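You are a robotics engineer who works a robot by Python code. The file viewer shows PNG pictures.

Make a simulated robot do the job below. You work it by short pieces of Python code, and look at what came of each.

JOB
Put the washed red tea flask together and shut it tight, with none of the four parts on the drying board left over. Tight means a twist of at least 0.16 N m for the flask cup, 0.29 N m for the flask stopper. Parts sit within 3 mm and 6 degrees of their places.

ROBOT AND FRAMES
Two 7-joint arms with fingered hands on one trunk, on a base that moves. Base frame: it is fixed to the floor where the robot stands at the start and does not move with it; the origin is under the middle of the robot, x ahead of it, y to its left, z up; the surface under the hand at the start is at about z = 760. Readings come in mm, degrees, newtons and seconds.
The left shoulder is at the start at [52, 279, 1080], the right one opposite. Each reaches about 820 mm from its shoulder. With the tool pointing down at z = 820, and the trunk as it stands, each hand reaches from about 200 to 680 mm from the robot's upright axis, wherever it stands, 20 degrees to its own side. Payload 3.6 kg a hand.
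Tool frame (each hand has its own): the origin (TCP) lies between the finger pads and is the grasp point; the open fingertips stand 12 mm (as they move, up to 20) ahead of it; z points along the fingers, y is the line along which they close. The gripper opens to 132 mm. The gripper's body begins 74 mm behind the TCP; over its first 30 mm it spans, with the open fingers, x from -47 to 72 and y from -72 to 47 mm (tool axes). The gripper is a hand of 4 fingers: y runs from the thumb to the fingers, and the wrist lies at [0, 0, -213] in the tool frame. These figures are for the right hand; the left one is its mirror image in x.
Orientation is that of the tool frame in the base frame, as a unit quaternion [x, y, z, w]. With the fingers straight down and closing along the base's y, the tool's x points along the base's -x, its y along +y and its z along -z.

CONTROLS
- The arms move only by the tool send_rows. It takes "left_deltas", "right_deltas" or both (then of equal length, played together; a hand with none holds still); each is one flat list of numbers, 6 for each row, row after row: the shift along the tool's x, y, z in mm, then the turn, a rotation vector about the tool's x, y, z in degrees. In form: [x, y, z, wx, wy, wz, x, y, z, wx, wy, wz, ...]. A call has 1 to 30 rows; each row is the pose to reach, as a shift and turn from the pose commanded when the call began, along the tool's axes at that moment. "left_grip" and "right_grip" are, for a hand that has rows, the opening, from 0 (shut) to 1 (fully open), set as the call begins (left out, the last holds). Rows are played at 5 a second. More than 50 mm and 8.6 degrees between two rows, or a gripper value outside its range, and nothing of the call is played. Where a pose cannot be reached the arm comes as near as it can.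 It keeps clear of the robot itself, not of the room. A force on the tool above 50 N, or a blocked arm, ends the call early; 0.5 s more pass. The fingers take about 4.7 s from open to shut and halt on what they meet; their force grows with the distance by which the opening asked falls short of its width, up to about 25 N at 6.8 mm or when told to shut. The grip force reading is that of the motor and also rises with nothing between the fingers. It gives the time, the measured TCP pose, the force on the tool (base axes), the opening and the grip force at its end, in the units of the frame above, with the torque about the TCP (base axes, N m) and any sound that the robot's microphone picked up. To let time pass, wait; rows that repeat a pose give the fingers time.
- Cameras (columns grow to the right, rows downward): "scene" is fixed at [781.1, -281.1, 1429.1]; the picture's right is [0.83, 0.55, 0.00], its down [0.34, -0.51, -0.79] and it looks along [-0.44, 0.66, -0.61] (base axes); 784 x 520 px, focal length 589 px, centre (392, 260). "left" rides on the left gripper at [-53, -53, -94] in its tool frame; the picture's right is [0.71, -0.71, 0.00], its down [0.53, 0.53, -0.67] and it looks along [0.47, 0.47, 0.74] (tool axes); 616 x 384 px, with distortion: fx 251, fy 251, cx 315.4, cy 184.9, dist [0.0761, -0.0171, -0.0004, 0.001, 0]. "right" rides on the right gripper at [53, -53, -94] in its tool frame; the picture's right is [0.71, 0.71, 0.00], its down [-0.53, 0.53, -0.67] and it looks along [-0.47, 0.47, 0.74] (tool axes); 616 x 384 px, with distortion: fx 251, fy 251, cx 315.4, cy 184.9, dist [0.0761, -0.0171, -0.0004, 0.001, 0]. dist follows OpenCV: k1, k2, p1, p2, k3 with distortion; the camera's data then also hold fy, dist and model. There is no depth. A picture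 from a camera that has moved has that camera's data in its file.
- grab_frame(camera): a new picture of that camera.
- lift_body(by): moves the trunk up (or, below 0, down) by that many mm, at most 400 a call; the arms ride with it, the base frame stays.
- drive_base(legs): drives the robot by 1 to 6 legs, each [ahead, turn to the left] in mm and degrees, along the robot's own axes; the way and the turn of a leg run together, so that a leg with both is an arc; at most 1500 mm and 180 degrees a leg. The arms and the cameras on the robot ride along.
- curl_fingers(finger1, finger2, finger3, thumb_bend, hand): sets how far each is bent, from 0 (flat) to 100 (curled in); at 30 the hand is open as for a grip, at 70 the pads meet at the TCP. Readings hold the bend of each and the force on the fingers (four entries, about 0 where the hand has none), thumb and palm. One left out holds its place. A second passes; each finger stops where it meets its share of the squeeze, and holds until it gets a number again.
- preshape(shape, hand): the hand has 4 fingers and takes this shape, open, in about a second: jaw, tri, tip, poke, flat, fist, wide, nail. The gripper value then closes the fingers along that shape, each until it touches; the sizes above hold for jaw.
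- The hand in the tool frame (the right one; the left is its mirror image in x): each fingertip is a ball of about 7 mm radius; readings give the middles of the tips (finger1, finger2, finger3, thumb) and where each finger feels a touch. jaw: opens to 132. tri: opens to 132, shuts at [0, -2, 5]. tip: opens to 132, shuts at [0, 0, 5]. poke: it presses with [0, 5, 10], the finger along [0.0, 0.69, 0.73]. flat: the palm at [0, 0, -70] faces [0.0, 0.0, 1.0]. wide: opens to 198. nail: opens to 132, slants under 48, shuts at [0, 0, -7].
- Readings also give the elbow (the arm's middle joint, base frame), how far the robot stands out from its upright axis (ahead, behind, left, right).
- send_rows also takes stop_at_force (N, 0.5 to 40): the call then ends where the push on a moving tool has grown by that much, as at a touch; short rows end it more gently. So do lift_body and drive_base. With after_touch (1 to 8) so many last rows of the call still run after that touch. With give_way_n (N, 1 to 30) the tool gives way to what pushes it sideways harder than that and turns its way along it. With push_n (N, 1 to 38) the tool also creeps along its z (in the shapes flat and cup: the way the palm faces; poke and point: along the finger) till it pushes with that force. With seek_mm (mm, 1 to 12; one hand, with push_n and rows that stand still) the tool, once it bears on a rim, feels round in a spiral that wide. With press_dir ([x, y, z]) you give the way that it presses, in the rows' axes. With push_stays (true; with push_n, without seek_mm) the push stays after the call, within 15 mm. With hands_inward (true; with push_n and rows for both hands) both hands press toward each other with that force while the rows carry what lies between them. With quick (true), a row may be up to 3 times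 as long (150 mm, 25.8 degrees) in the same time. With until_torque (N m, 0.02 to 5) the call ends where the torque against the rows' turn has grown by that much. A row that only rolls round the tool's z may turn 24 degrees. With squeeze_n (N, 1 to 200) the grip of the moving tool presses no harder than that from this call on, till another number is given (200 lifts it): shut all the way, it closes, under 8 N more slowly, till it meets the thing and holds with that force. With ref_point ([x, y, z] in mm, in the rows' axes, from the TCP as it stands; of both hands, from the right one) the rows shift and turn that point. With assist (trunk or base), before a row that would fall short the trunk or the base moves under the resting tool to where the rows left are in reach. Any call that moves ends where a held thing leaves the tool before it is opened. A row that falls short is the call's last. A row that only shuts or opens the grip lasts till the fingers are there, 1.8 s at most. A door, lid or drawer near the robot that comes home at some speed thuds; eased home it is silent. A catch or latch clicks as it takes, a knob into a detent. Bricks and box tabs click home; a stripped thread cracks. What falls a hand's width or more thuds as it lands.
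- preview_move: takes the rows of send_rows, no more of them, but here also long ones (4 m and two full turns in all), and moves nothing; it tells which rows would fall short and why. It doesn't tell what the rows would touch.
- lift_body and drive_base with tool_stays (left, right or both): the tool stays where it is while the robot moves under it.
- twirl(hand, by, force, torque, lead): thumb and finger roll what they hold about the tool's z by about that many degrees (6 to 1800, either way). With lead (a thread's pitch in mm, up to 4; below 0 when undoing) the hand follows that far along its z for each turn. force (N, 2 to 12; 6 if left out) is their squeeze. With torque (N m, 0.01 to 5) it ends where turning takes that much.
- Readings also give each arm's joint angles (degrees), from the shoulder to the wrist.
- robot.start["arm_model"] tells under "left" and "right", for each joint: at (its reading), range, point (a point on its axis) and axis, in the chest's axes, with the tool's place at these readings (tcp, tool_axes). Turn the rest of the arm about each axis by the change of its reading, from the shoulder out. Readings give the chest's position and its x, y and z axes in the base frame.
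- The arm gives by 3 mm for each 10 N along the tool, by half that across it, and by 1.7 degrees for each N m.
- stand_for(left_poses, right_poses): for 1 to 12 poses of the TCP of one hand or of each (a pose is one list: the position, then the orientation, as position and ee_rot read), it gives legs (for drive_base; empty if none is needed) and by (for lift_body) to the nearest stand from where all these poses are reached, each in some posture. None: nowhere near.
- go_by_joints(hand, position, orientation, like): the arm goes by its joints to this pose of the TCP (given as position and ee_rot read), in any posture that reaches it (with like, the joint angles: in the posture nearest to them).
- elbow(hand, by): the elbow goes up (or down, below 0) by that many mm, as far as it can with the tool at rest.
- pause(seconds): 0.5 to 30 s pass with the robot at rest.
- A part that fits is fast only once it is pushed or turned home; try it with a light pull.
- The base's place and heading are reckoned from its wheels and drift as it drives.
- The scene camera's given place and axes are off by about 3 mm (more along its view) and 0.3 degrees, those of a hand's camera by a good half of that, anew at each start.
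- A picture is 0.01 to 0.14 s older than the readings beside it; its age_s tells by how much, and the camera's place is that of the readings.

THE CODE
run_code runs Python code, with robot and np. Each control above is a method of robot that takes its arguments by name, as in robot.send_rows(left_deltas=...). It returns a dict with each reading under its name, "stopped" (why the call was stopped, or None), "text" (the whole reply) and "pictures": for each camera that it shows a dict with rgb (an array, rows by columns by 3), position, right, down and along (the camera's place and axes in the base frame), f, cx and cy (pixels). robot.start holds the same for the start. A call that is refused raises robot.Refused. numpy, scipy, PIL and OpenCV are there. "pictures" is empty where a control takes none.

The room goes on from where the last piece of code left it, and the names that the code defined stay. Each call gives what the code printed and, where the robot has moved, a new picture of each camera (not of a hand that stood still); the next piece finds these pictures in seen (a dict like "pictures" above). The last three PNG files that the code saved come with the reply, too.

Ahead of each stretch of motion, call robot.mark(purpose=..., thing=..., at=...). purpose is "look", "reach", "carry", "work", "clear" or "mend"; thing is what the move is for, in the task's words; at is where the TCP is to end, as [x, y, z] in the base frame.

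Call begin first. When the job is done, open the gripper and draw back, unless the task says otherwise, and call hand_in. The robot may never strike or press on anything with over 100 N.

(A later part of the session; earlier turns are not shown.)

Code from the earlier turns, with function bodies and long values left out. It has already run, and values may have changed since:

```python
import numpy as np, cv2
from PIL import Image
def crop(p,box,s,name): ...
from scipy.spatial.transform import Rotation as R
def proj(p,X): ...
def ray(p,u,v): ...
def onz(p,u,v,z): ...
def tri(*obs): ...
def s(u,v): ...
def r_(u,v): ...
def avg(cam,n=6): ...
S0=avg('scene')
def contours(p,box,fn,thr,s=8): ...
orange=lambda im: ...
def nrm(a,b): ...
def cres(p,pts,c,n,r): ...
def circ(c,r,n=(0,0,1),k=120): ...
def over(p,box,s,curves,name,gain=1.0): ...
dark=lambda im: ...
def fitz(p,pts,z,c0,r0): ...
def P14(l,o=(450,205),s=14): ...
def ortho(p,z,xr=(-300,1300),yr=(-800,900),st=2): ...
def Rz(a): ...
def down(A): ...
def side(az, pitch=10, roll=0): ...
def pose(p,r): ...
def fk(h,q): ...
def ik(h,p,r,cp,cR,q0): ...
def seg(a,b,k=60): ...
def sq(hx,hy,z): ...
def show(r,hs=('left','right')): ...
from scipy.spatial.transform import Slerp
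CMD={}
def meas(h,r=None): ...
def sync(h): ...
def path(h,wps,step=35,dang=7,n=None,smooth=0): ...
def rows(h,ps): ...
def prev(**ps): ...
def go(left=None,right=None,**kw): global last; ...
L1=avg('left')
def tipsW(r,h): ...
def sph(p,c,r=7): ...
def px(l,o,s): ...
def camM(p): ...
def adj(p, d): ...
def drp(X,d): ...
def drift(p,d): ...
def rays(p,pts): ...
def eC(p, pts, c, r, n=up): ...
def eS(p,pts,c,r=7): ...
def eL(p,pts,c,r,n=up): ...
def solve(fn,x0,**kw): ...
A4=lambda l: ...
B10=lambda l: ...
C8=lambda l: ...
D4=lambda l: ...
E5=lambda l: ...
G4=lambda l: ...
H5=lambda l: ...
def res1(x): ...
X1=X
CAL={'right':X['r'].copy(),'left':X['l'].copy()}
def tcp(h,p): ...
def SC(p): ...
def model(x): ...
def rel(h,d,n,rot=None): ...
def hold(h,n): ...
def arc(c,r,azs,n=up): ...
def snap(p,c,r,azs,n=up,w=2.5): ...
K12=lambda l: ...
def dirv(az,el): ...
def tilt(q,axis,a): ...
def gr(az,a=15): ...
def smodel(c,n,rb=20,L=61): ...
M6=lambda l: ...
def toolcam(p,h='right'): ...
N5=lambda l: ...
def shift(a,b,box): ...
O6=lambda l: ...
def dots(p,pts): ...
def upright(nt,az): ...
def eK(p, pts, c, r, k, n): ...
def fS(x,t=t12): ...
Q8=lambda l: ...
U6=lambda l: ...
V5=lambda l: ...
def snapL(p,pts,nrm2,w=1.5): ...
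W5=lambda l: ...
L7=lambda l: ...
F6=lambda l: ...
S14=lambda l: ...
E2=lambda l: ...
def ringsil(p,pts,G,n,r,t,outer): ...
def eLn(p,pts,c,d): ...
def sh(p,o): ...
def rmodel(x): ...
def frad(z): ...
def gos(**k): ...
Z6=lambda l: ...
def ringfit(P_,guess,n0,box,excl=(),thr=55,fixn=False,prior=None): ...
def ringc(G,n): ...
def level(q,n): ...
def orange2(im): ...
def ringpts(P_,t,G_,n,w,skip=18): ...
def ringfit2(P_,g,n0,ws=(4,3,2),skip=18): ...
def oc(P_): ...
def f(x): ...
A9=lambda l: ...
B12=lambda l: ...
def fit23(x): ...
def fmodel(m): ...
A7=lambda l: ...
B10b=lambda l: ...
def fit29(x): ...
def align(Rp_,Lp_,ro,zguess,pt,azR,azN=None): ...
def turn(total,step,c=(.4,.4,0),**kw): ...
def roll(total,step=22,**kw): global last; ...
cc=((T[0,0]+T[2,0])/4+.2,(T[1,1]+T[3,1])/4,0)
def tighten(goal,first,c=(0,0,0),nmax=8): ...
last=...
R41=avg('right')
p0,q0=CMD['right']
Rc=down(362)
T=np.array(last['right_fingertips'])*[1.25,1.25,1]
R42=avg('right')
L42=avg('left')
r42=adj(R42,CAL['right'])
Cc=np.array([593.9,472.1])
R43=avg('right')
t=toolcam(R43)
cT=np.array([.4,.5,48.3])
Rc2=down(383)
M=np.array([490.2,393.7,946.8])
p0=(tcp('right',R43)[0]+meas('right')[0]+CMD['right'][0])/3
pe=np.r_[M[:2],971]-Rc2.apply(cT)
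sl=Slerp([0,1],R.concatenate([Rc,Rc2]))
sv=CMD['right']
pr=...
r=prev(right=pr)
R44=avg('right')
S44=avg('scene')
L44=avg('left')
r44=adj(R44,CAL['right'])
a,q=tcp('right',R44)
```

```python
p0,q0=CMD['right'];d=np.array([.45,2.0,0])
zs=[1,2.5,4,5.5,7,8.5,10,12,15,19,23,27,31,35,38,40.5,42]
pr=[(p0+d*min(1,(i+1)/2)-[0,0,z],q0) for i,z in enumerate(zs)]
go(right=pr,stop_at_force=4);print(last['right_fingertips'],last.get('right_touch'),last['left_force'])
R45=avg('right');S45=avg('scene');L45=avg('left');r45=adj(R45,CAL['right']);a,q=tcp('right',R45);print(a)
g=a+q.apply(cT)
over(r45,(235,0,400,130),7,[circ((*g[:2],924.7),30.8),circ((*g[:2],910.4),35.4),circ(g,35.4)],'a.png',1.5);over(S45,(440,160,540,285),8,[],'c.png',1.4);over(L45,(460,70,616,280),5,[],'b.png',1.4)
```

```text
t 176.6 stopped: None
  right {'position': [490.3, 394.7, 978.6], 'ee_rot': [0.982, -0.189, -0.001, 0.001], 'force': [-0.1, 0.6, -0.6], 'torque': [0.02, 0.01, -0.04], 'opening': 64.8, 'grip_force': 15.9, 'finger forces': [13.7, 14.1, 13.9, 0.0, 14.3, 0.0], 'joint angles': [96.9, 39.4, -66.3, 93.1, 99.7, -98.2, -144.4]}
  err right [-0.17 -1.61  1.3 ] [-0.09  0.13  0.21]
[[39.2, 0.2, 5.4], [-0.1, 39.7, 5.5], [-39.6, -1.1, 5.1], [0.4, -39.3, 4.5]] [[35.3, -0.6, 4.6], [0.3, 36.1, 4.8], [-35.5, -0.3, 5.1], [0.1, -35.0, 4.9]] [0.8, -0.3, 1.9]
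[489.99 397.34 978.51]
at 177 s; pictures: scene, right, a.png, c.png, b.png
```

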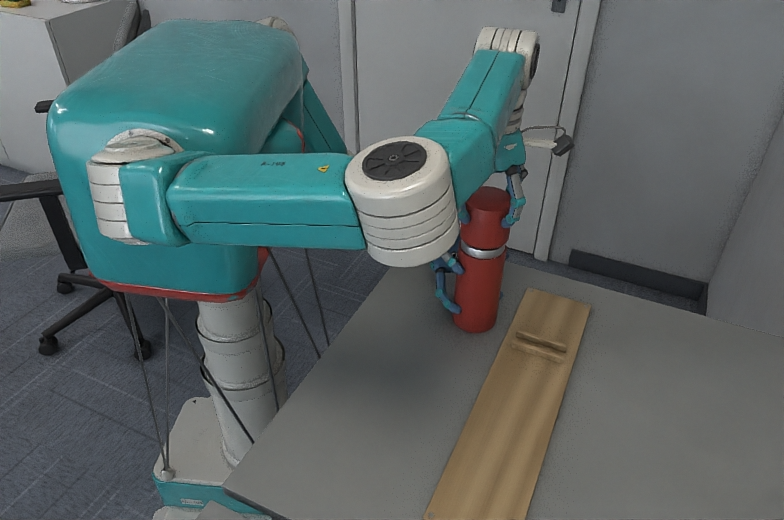

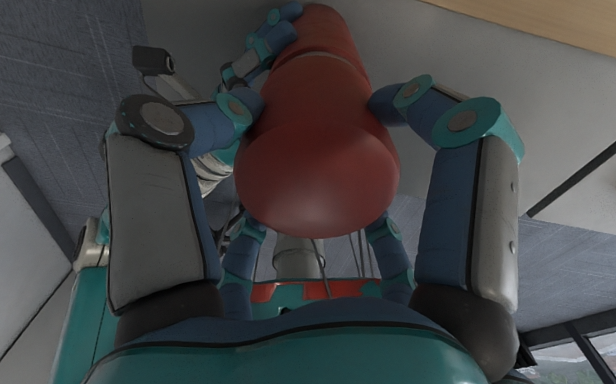

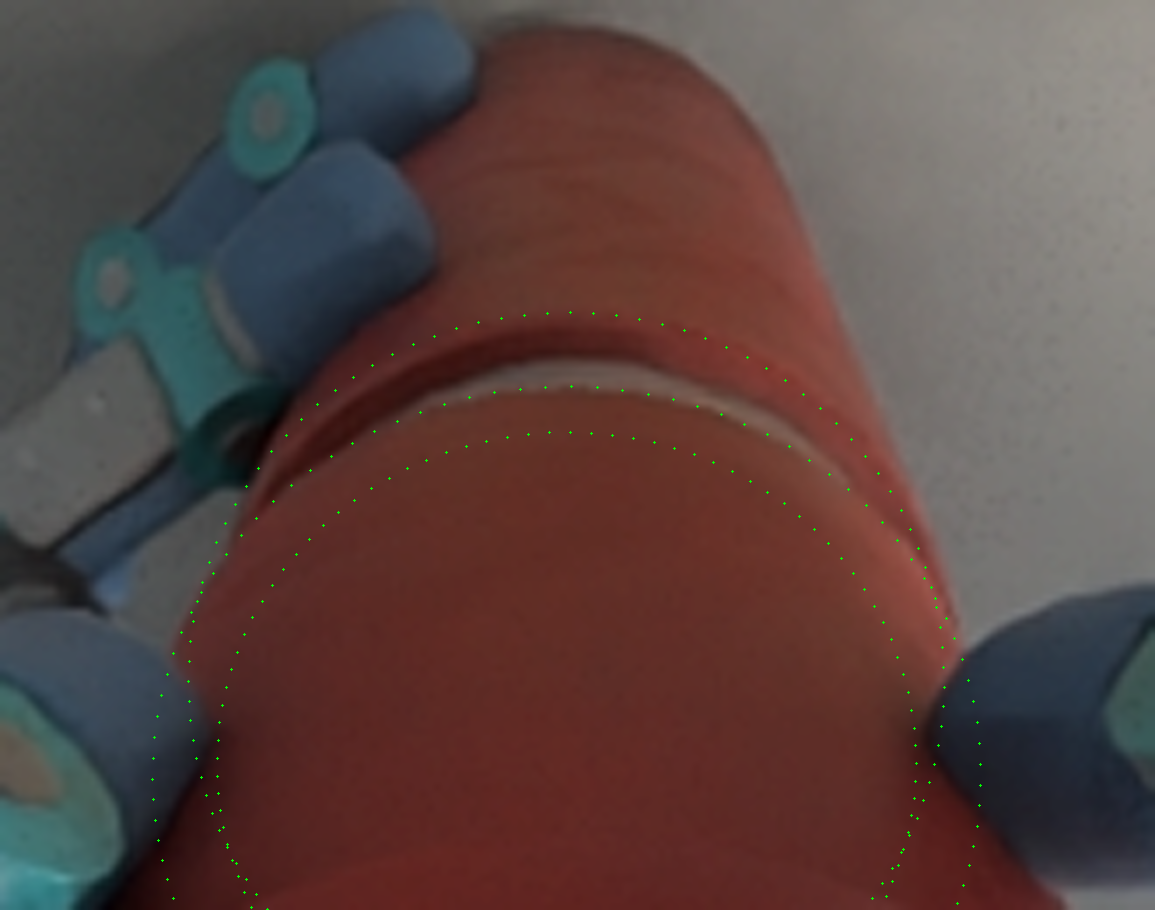

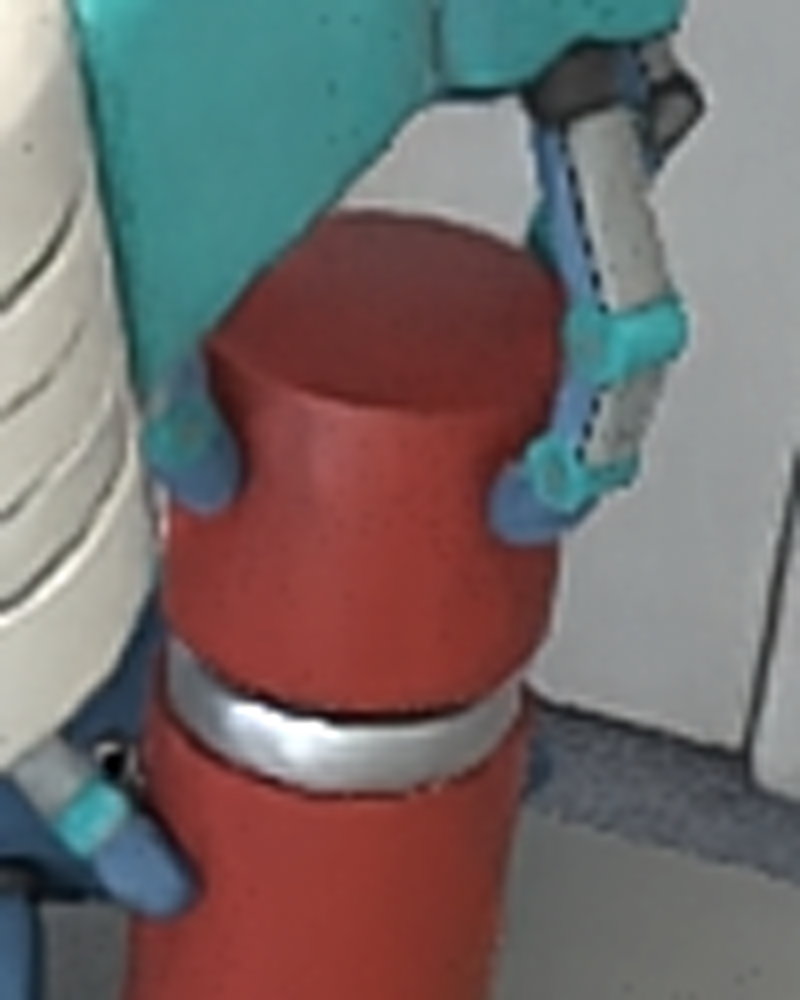

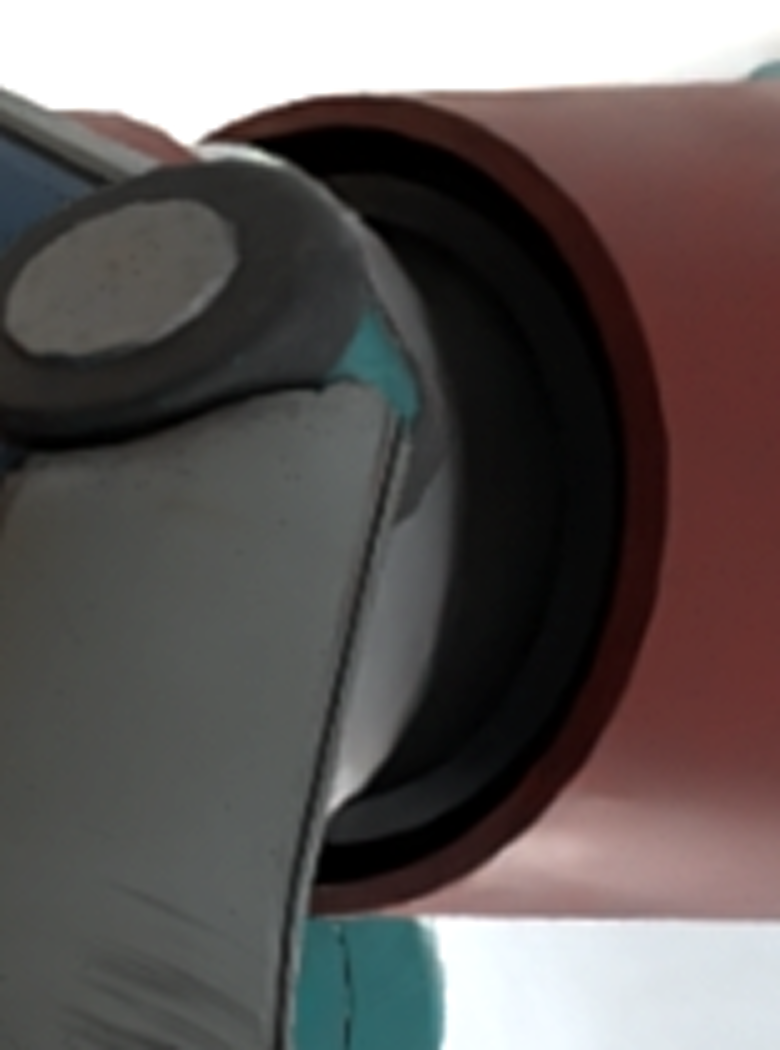

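```python
p0,q0=CMD['right'];d=np.array([0,-.7,0])
pr=[(p0+d-[0,0,z],q0) for z in np.arange(1.2,19,1.1)]
go(right=pr,stop_at_force=4);print(last['right_fingertips'],last.get('right_touch'),last['left_force'])
R46=avg('right');S46=avg('scene');L46=avg('left');a,q=tcp('right',R46);print(a,a+q.apply(cT))
over(S46,(440,160,540,285),7,[],'c.png',1.4);over(L46,(460,70,616,280),4,[],'b.png',1.4)
```

```text
t 180.0 stopped: stopped in row 15 (right hand): the force on the tool changed by as much as was asked; the commanded pose now lies on the row's line, as far along as the tool got
  right {'position': [491.2, 394.5, 964.9], 'ee_rot': [0.982, -0.189, -0.001, 0.001], 'force': [-1.5, -0.8, 1.5], 'torque': [-0.02, 0.04, 0.02], 'opening': 64.8, 'grip_force': 16.4, 'finger forces': [13.9, 15.1, 14.8, 0.0, 14.3, 0.1], 'joint angles': [95.4, 39.3, -66.8, 93.8, 98.5, -97.3, -144.3]}
  err right [0. 0. 0.] [0. 0. 0.]
[[39.2, 0.2, 5.4], [0.5, 39.2, 5.5], [-39.6, -1.1, 5.1], [0.4, -39.3, 4.5]] [[34.2, -0.2, 4.2], [0.0, 36.3, 5.3], [-35.3, 0.2, 5.3], [-0.8, -35.5, 4.7]] [1.7, 0.0, 0.8]
[489.51 396.55 965.86] [489.63 395.93 917.56]
at 180 s; pictures: scene, right, c.png, b.png
```

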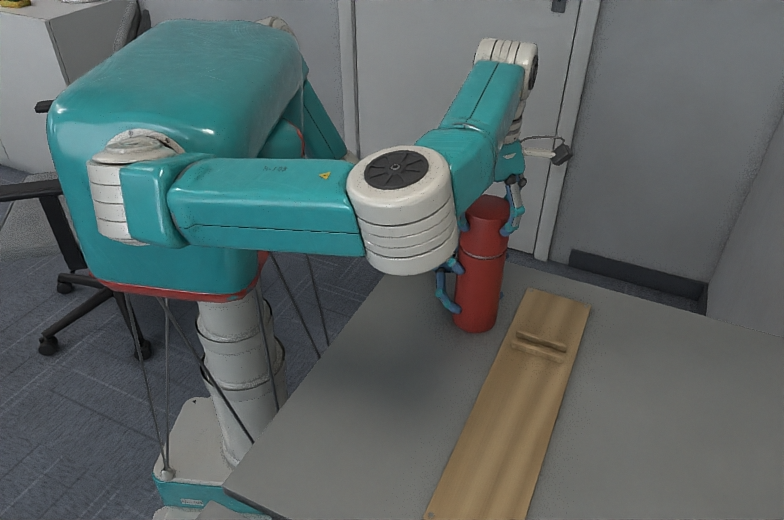

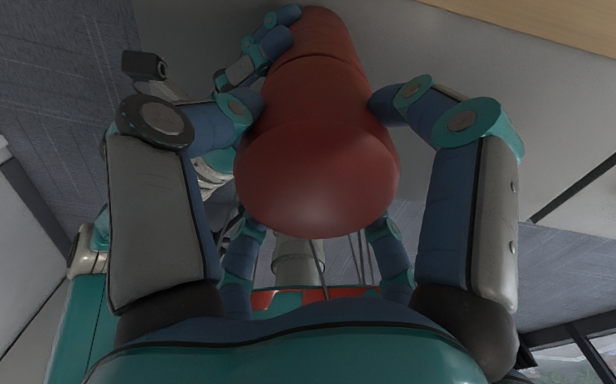

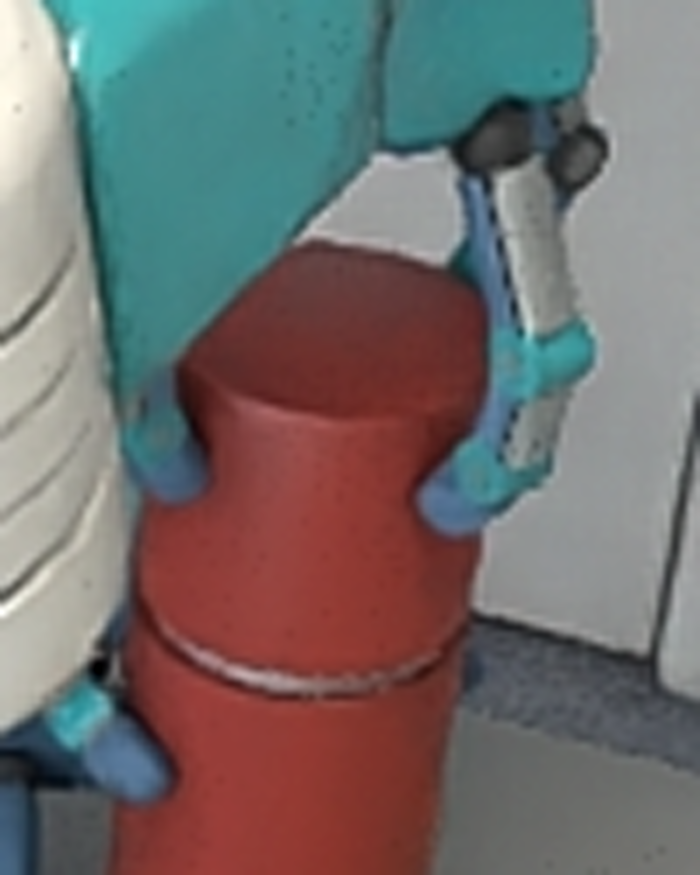

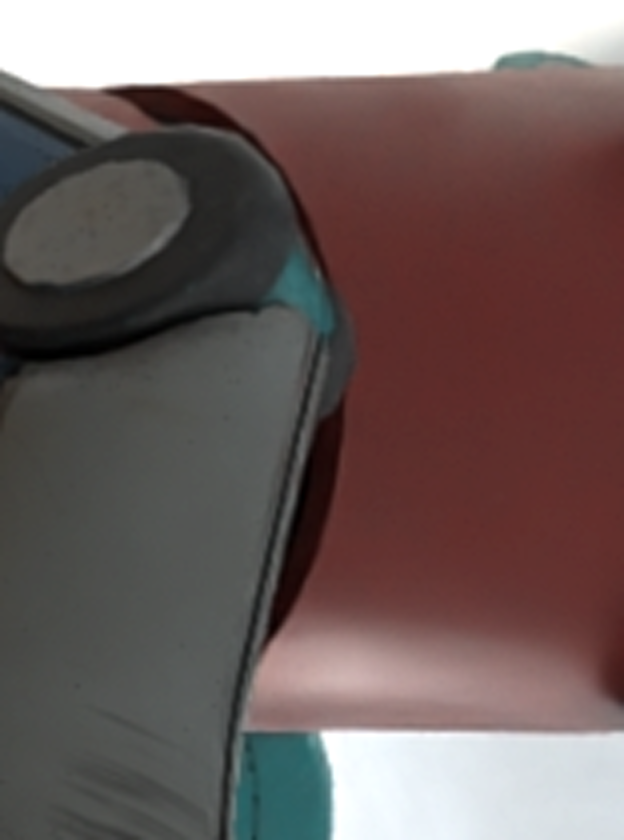

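```python
robot.mark(purpose='work',thing='flask cup',at=[490.4,394.8,959])
turn(160,8,c=(.2,.3,0),push_n=5,until_torque=.14);print(last.get('right_touch'))
if not last['stopped']:
    turn(156,6,c=(.2,.3,0),push_n=4,until_torque=.12);print(last.get('right_touch'))
R47=avg('right');S47=avg('scene');L47=avg('left');a,q=tcp('right',R47);print(a,a+q.apply(cT))
over(S47,(440,160,540,285),7,[],'c.png',1.4);over(L47,(460,70,616,280),4,[],'b.png',1.4)
```

```text
t 184.5 stopped: None
  right {'position': [490.5, 394.4, 963.9], 'ee_rot': [0.018, 1.0, -0.001, 0.001], 'force': [-2.1, -1.1, 3.4], 'torque': [-0.07, 0.07, 0.02], 'opening': 64.6, 'grip_force': 15.7, 'finger forces': [15.0, 15.1, 15.2, 0.0, 14.7, 0.0], 'joint angles': [97.8, 40.3, -70.6, 94.0, 100.7, -94.3, 15.6]}
  err right [0. 0. 0.] [0. 0. 0.]
  turned 160.3 dz -1.0 left [1.0, 2.3, 1.3] [-0.04, -0.06, -0.03] [489.1, 394.3, 841.1] ["right joints allow a turn about the tool's z of: [160.0, -180.0]"]
[[35.9, -0.1, 4.2], [-0.5, 35.7, 3.8], [-34.6, 0.2, 4.7], [0.0, -35.0, 5.1]]
t 190.2 stopped: None
  right {'position': [490.5, 395.5, 961.2], 'ee_rot': [0.982, 0.19, 0.001, 0.001], 'force': [-2.1, -1.8, 4.9], 'torque': [0.08, 0.04, 0.04], 'opening': 64.6, 'grip_force': 16.2, 'finger forces': [13.6, 15.6, 15.9, 0.0, 14.1, 0.0], 'joint angles': [102.3, 41.5, -77.2, 94.2, 104.4, -89.2, 170.6]}
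  err right [0. 0. 0.] [0. 0. 0.]
  turned 156.0 dz -2.7 left [2.4, 1.1, 1.3] [-0.16, 0.04, -0.02] [489.2, 394.2, 841.2] ["right joints allow a turn about the tool's z of: [0.0, -340.0]"]
[[34.6, 0.5, 3.9], [0.1, 36.6, 5.0], [-34.9, 0.2, 4.7], [-0.3, -34.8, 5.7]]
[488.12 395.69 962.53] [488.64 395.27 914.23]
at 190 s; pictures: scene, right, c.png, b.png
```

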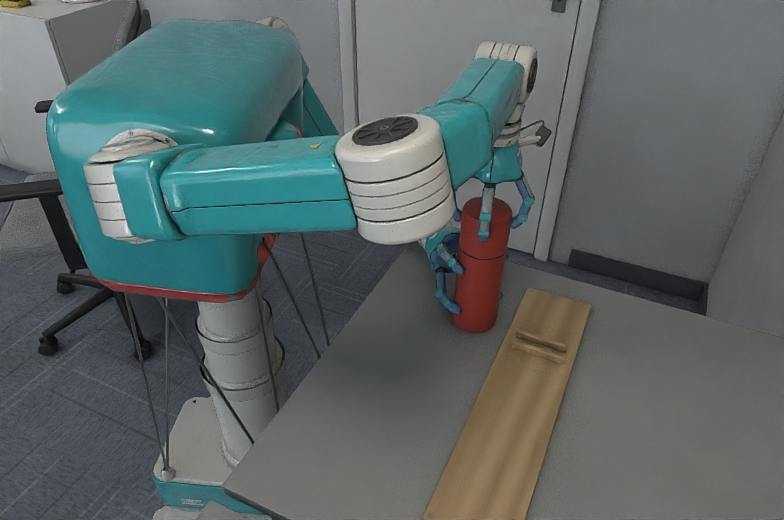

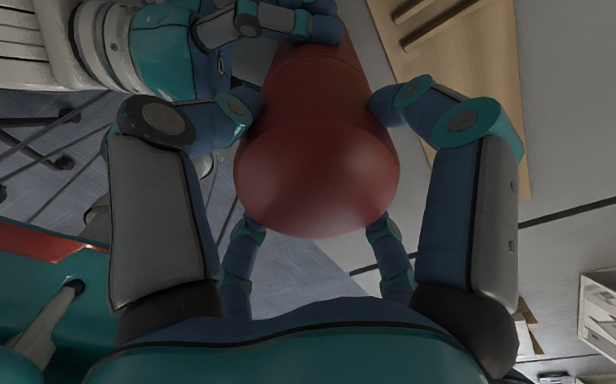

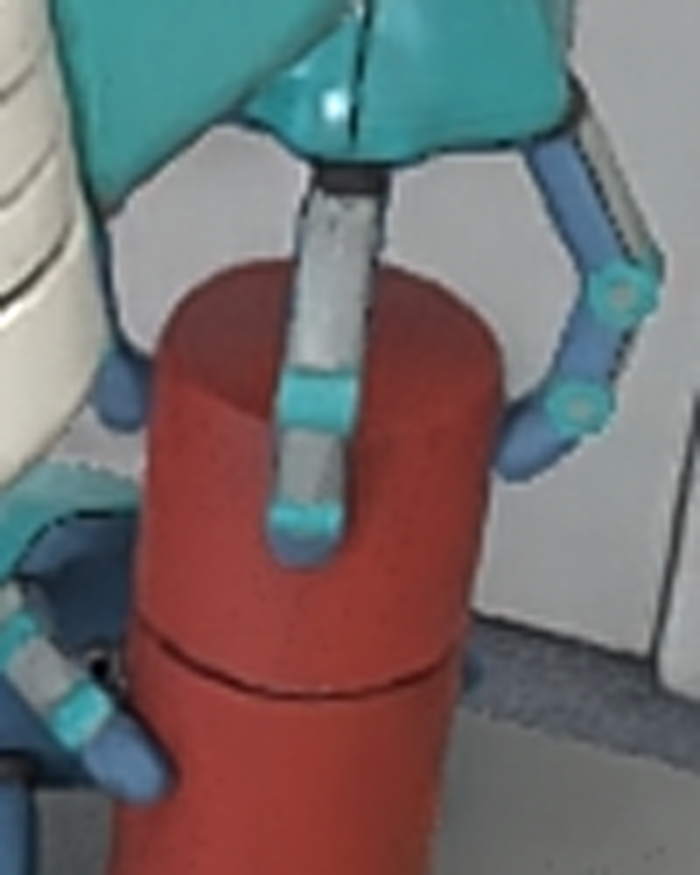

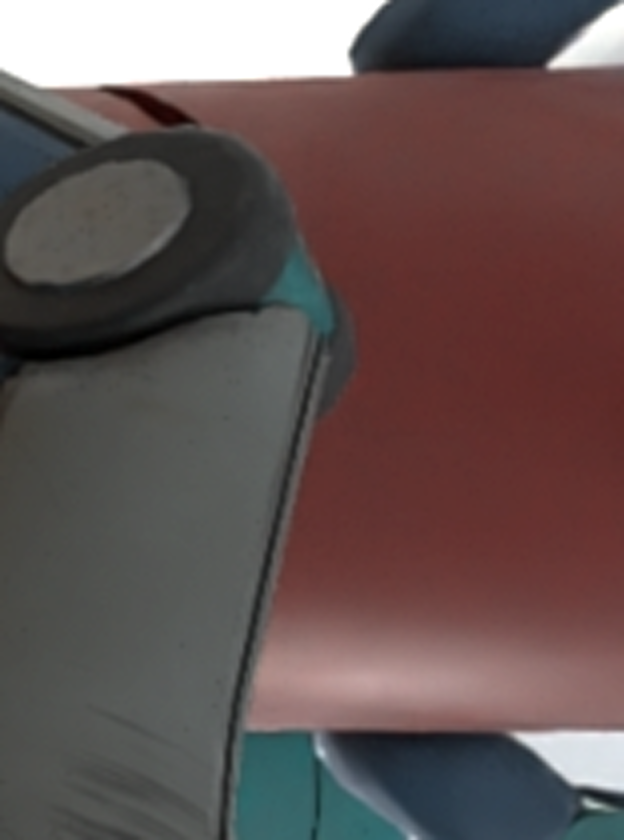

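```python
gos(right=hold('right',1),right_grip=80/132);assert max(last['right_finger forces'])<1
s_=CMD['right'][1].inv().apply([-.7,-.6,2]);d=[]
for a in np.linspace(0,-300,15)[1:]:d+=[*map(float,s_),0,0,float(a)]
last=robot.send_rows(right_deltas=d);show(last,['right']);sync('right');assert not last['stopped']
gos(right=hold('right',3),right_grip=0.0,squeeze_n=16);print(last['right_fingertips'],last.get('right_touch'),last.get('right_mean force'))
T=np.array(last['right_touch']);cc=((T[0,0]+T[2,0])/4+.1,(T[1,1]+T[3,1])/4+.1,0);print(cc)
turn(162,6,c=cc,push_n=4,until_torque=.14);print(last.get('right_touch'))
if not last['stopped']:
    turn(130,5,c=cc,push_n=4,until_torque=.12);print(last.get('right_touch'))
R48=avg('right');S48=avg('scene');L48=avg('left')
over(S48,(440,160,540,285),7,[],'c.png',1.4);over(L48,(460,70,616,280),4,[],'b.png',1.4)
```

```text
t 192.6 stopped: None
  right {'position': [490.3, 395.4, 961.4], 'ee_rot': [0.982, 0.191, 0.0, 0.0], 'force': [-0.2, 0.7, -0.8], 'torque': [-0.02, -0.02, 0.0], 'opening': 79.6, 'grip_force': 0.1, 'finger forces': [0.0, 0.1, 0.0, 0.1, 0.0, 0.1], 'joint angles': [102.2, 41.6, -77.1, 94.4, 104.4, -89.2, 170.6]}
  err right [-0.2 -0.1  0.2] [0.09 0.13 0.11]
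Traceback (most recent call last):
  File "code79", line 5, in <module>
    last=robot.send_rows(right_deltas=d);show(last,['right']);sync('right');assert not last['stopped']
Refused: row 1 steps farther than a row can; nothing moved
at 193 s; pictures: scene, right
```

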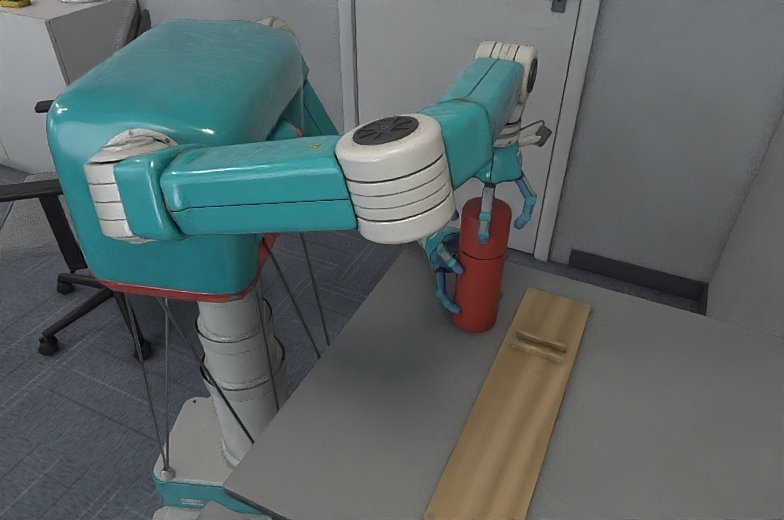

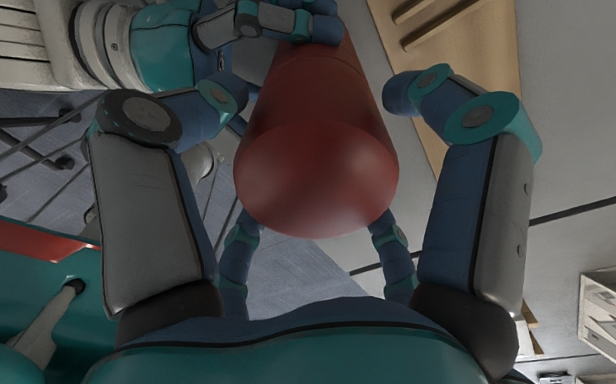

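```python
d=[]
for a in np.linspace(-8,-300,14):d+=[*map(float,s_),0,0,float(a)]
last=robot.send_rows(right_deltas=d);show(last,['right']);sync('right');assert not last['stopped']
gos(right=hold('right',3),right_grip=0.0,squeeze_n=16);print(last['right_fingertips'],last.get('right_touch'),last.get('right_mean force'))
T=np.array(last['right_touch']);cc=((T[0,0]+T[2,0])/4+.1,(T[1,1]+T[3,1])/4+.1,0);print(cc)
turn(162,6,c=cc,push_n=4,until_torque=.14);print(last.get('right_touch'))
if not last['stopped']:
    turn(130,5,c=cc,push_n=4,until_torque=.12);print(last.get('right_touch'))
R48=avg('right');S48=avg('scene');L48=avg('left')
over(S48,(440,160,540,285),7,[],'c.png',1.4);over(L48,(460,70,616,280),4,[],'b.png',1.4)
```

```text
t 195.9 stopped: None
  right {'position': [491.0, 395.9, 962.7], 'ee_rot': [0.946, -0.324, -0.001, 0.001], 'force': [-0.4, -0.6, 0.5], 'torque': [-0.01, -0.03, 0.04], 'opening': 79.6, 'grip_force': 0.1, 'finger forces': [0.0, 0.0, 0.1, 0.1, 0.0, 0.0], 'joint angles': [91.5, 37.5, -61.3, 93.8, 94.8, -101.5, -127.7]}
t 197.8 stopped: None
  right {'position': [491.2, 395.9, 962.4], 'ee_rot': [0.945, -0.326, -0.001, 0.0], 'force': [0.1, 1.0, 0.2], 'torque': [-0.02, -0.01, 0.02], 'opening': 65.4, 'grip_force': 15.6, 'finger forces': [14.0, 14.2, 13.5, 0.0, 14.0, 0.0], 'joint angles': [91.5, 37.5, -61.4, 93.8, 94.8, -101.4, -127.5]}
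  err right [ 0.2  0.  -0.3] [ 0.11 -0.04 -0.25]
[[40.2, 0.1, 4.7], [0.1, 41.0, 5.2], [-39.7, 0.0, 5.4], [-0.8, -39.3, 4.7]] [[35.8, 1.1, 4.9], [1.0, 37.5, 5.0], [-34.6, 1.2, 4.8], [0.1, -35.1, 4.7]] [-0.06, 0.2, -0.05]
(np.float64(0.3999999999999989), np.float64(0.6999999999999996), 0)
t 203.7 stopped: None
  right {'position': [489.1, 392.7, 960.2], 'ee_rot': [0.171, 0.985, 0.001, 0.0], 'force': [1.4, 0.7, 3.9], 'torque': [-0.02, -0.02, -0.01], 'opening': 65.4, 'grip_force': 16.1, 'finger forces': [13.9, 14.9, 14.8, 0.0, 14.5, 0.0], 'joint angles': [92.1, 38.4, -62.8, 94.8, 95.4, -100.0, 34.6]}
  err right [0. 0. 0.] [0. 0. 0.]
  turned 161.6 dz -2.2 left [-0.6, -0.3, 1.2] [-0.06, -0.08, -0.05] [488.9, 394.1, 841.1] ["right joints allow a turn about the tool's z of: [140.0, -200.0]"]
[[35.6, 0.4, 4.2], [1.2, 36.9, 5.1], [-36.4, 1.6, 5.1], [-1.8, -35.4, 4.7]]
t 206.4 stopped: stopped in row 11 (right hand): the torque grew by the amount asked; the commanded pose is now the measured one
  right {'position': [489.9, 393.6, 961.2], 'ee_rot': [0.563, 0.826, 0.001, 0.002], 'force': [-0.2, 0.1, 0.5], 'torque': [-0.04, -0.02, -0.18], 'opening': 65.5, 'grip_force': 15.5, 'finger forces': [15.7, 15.9, 14.7, 0.0, 13.9, 0.1], 'joint angles': [92.5, 38.4, -63.4, 94.9, 95.7, -99.6, 83.6]}
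  err right [0. 0. 0.] [0. 0. 0.]
  turned 48.9 dz 1.0 left [0.7, -0.8, 1.2] [-0.01, -0.02, 0.1] [488.7, 393.8, 841.1] ["right joints allow a turn about the tool's z of: [90.0, -250.0]"]
[[36.3, 1.2, 5.4], [1.5, 37.1, 5.4], [-36.6, 1.6, 4.7], [0.1, -35.3, 4.0]]
at 206 s; pictures: scene, right, c.png, b.png
```

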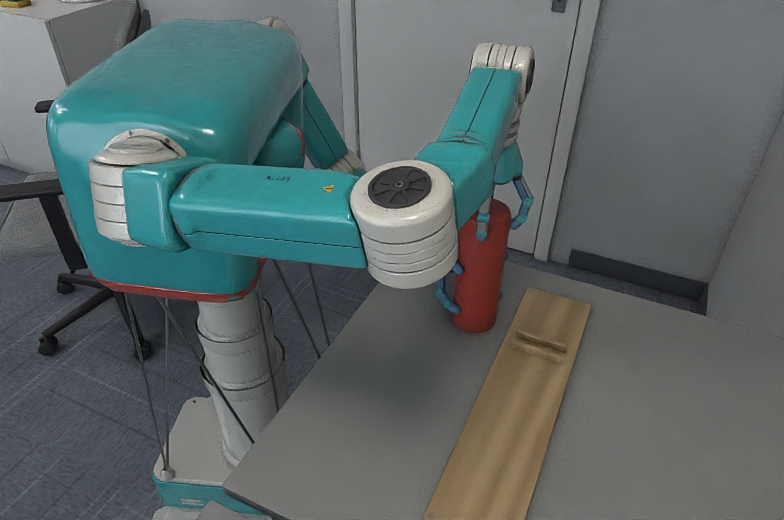

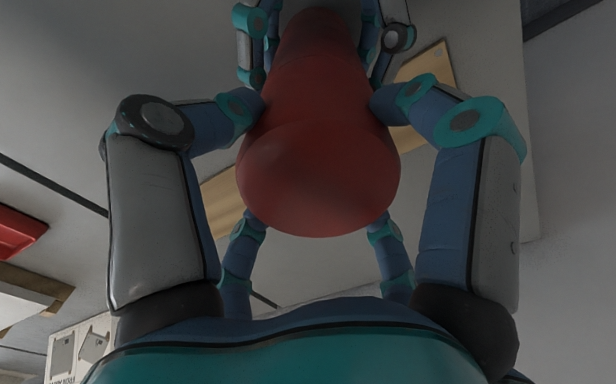

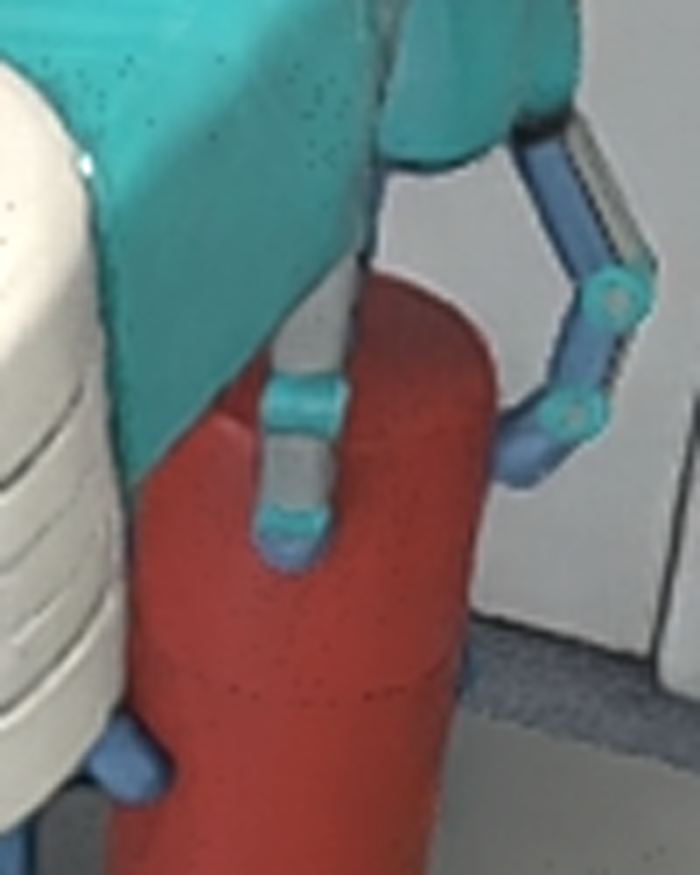

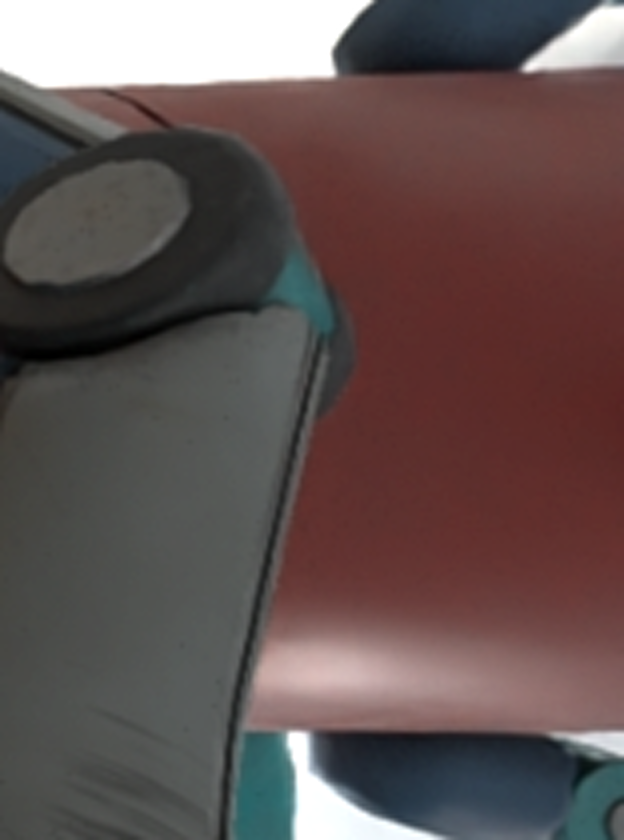

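```python
st=4.;tot=0
for i in range(6):
    p0,q0=CMD['right'];n=max(1,round(st/1.5));pr=[(p0,q0*Rz(a)) for a in np.linspace(0,st,n+1)[1:]];pr+=[pr[-1]]*2
    gos(right=pr);tot+=st
    tq=(last['right_torque'][2]-last['left_torque'][2])/2;print('   total',tot,'torque',last['right_torque'][2],last['left_torque'][2],last.get('heard'))
    if tq>=.24 or last.get('heard'):break
    st=float(np.clip((.27-tq)/.025,1.5,4))
last=robot.pause(seconds=.8);print(last['right_torque'],last['left_torque'],last['right_mean force'],last.get('heard'))
```

```text
t 207.9 stopped: None
  right {'position': [490.5, 393.3, 960.2], 'ee_rot': [0.59, 0.808, -0.001, 0.002], 'force': [-0.9, -1.9, 1.4], 'torque': [-0.02, -0.03, 0.21], 'opening': 65.6, 'grip_force': 16.4, 'finger forces': [14.2, 13.9, 15.1, 0.1, 15.0, 0.1], 'joint angles': [92.6, 38.3, -63.5, 94.4, 95.8, -99.8, 87.0]}
  err right [ 0.6 -0.3 -1. ] [-0.19  0.14  0.28]
   total 4.0 torque 0.21 -0.17 None
t 209.2 stopped: None
  right {'position': [490.5, 393.3, 960.2], 'ee_rot': [0.608, 0.794, 0.0, 0.003], 'force': [-2.7, -2.5, 1.6], 'torque': [-0.08, 0.03, 0.25], 'opening': 65.6, 'grip_force': 16.3, 'finger forces': [14.0, 14.0, 15.1, 0.0, 14.9, 0.1], 'joint angles': [92.6, 38.3, -63.6, 94.5, 95.7, -99.7, 89.8]}
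  err right [ 0.6 -0.3 -1. ] [-0.18 -0.02  0.87]
   total 7.200000000000001 torque 0.25 -0.21 None
t 210.3 stopped: None
  right {'position': [490.2, 393.1, 960.1], 'ee_rot': [0.62, 0.785, -0.001, 0.002], 'force': [-0.4, 0.2, 0.7], 'torque': [0.05, -0.03, 0.28], 'opening': 65.6, 'grip_force': 15.9, 'finger forces': [14.3, 14.3, 15.0, 0.0, 14.6, 0.1], 'joint angles': [92.6, 38.3, -63.6, 94.6, 95.8, -99.7, 91.4]}
  err right [ 0.3 -0.5 -1.1] [-0.2   0.15  0.75]
   total 8.800000000000002 torque 0.28 -0.25 None
[0.01, -0.01, 0.27] [-0.03, -0.02, -0.23] [-0.81, -0.73, 0.72] None
at 211 s; pictures: scene, right
```

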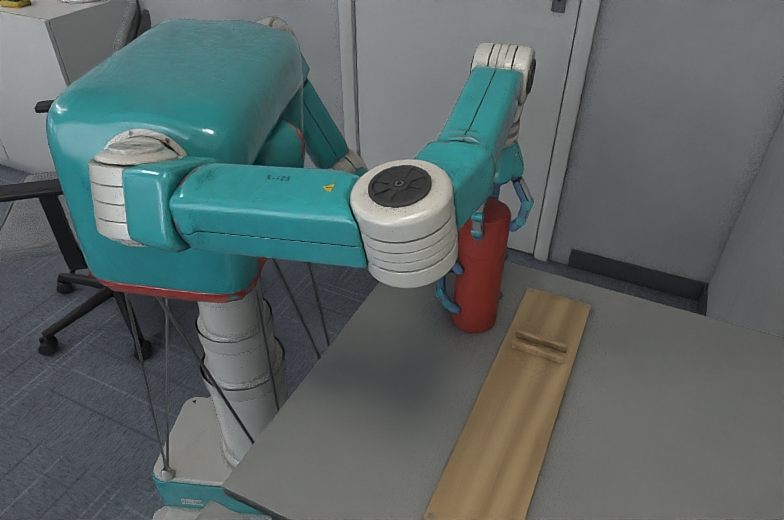

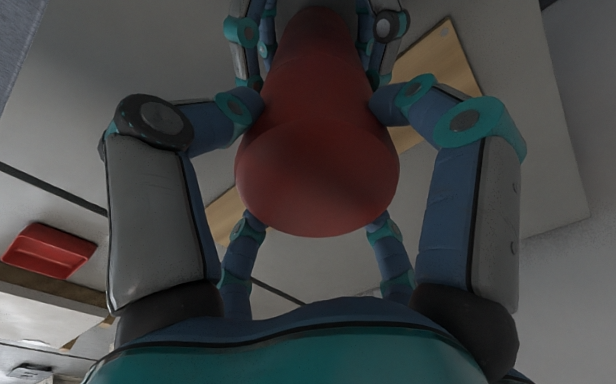

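```python
robot.mark(purpose='clear',thing='red tea flask',at=[440,270,1050])
gos(right=hold('right',1),right_grip=96/132);assert max(last['right_finger forces'])<1
sync('left')
gos(left=hold('left',1),left_grip=1.0);assert max(last['left_finger forces'])<1 and last['left_opening']>122
sync('left');sync('right')
pl0,ql=CMD['left'];p0,q0=CMD['right']
pr=path('right',[(p0+[0,0,55],q0),((478,360,1045),q0),((440,270,1050),q0)],step=20,smooth=1)
pl=path('left',[(pl0-ql.apply([0,0,65]),ql),(pl0-ql.apply([0,0,125])+[0,0,25],ql)],n=len(pr),smooth=1)
r=prev(left=pl,right=pr);assert r['text'].startswith('every row is in reach')
gos(left=pl,right=pr,right_grip=1.0)
S50=avg('scene');L50=avg('left')
Image.fromarray(np.hstack([cv2.resize(p['rgb'][180:500,420:610],None,fx=3,fy=3,interpolation=cv2.INTER_CUBIC) for p in (S0,S50)])).save('a.png')
Image.fromarray(np.vstack([cv2.resize(np.clip(p['rgb'][0:200,100:560]*1.5,0,255).astype(np.uint8),None,fx=3,fy=3,interpolation=cv2.INTER_CUBIC) for p in (L1,L50)])).save('b.png')
```

```text
t 213.0 stopped: None
  right {'position': [490.4, 393.1, 959.8], 'ee_rot': [0.623, 0.782, -0.001, 0.002], 'force': [0.0, 0.2, -1.2], 'torque': [0.01, 0.01, -0.03], 'opening': 93.1, 'grip_force': 0.1, 'finger forces': [0.0, 0.1, 0.0, 0.1, 0.0, 0.0], 'joint angles': [92.6, 38.3, -63.6, 94.6, 95.8, -99.6, 91.8]}
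  err right [ 0.5 -0.5 -1.4] [-0.2   0.15  0.27]
t 214.4 stopped: None
  left {'position': [490.5, 394.7, 840.8], 'ee_rot': [0.556, -0.43, 0.705, -0.096], 'force': [-1.2, 0.4, 0.1], 'torque': [-0.03, -0.02, -0.01], 'opening': 132.0, 'grip_force': 0.0, 'finger forces': [0.0, 0.0, 0.0, 0.0, 0.0, 0.0], 'joint angles': [23.3, 12.4, -43.2, 101.7, -137.8, 15.7, 26.1]}
  err left [ 0.2  0.1 -0.5] [-0.03  0.02  0.19]
every row is in reach
left fingertips at the last pose, as now bent (base frame): [[413.0, 498.0, 814.0], [361.0, 409.0, 812.0], [360.0, 409.0, 916.0], [411.0, 498.0, 917.0]]
right fingertips at the last pose, as now bent (base frame): [[427.0, 322.0, 1045.0], [492.0, 282.0, 1045.0], [450.0, 217.0, 1045.0], [385.0, 257.0, 1045.0]]
t 216.9 stopped: None
  left {'position': [381.8, 457.7, 865.6], 'ee_rot': [0.556, -0.431, 0.704, -0.095], 'force': [-0.8, 0.3, -0.4], 'torque': [-0.02, -0.01, 0.0], 'opening': 131.7, 'grip_force': 0.0, 'finger forces': [0.0, 0.0, 0.0, 0.0, 0.0, 0.0], 'joint angles': [10.5, 30.2, -38.3, 125.2, -132.8, 18.3, 27.3]}
  right {'position': [437.8, 268.2, 1049.7], 'ee_rot': [0.627, 0.779, 0.002, 0.002], 'force': [0.9, 0.2, 0.4], 'torque': [-0.03, 0.01, 0.03], 'opening': 129.9, 'grip_force': 0.1, 'finger forces': [0.1, 0.1, 0.1, 0.1, 0.0, 0.0], 'joint angles': [102.0, 61.3, -59.9, 119.1, 116.7, -100.4, 100.8]}
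  err left [-0.41  0.57  1.33] [ 0.07  0.12 -0.13]
  err right [-2.2 -1.8 -0.3] [ 0.27 -0.22 -0.57]
at 217 s; pictures: scene, right, left, a.png, b.png
```

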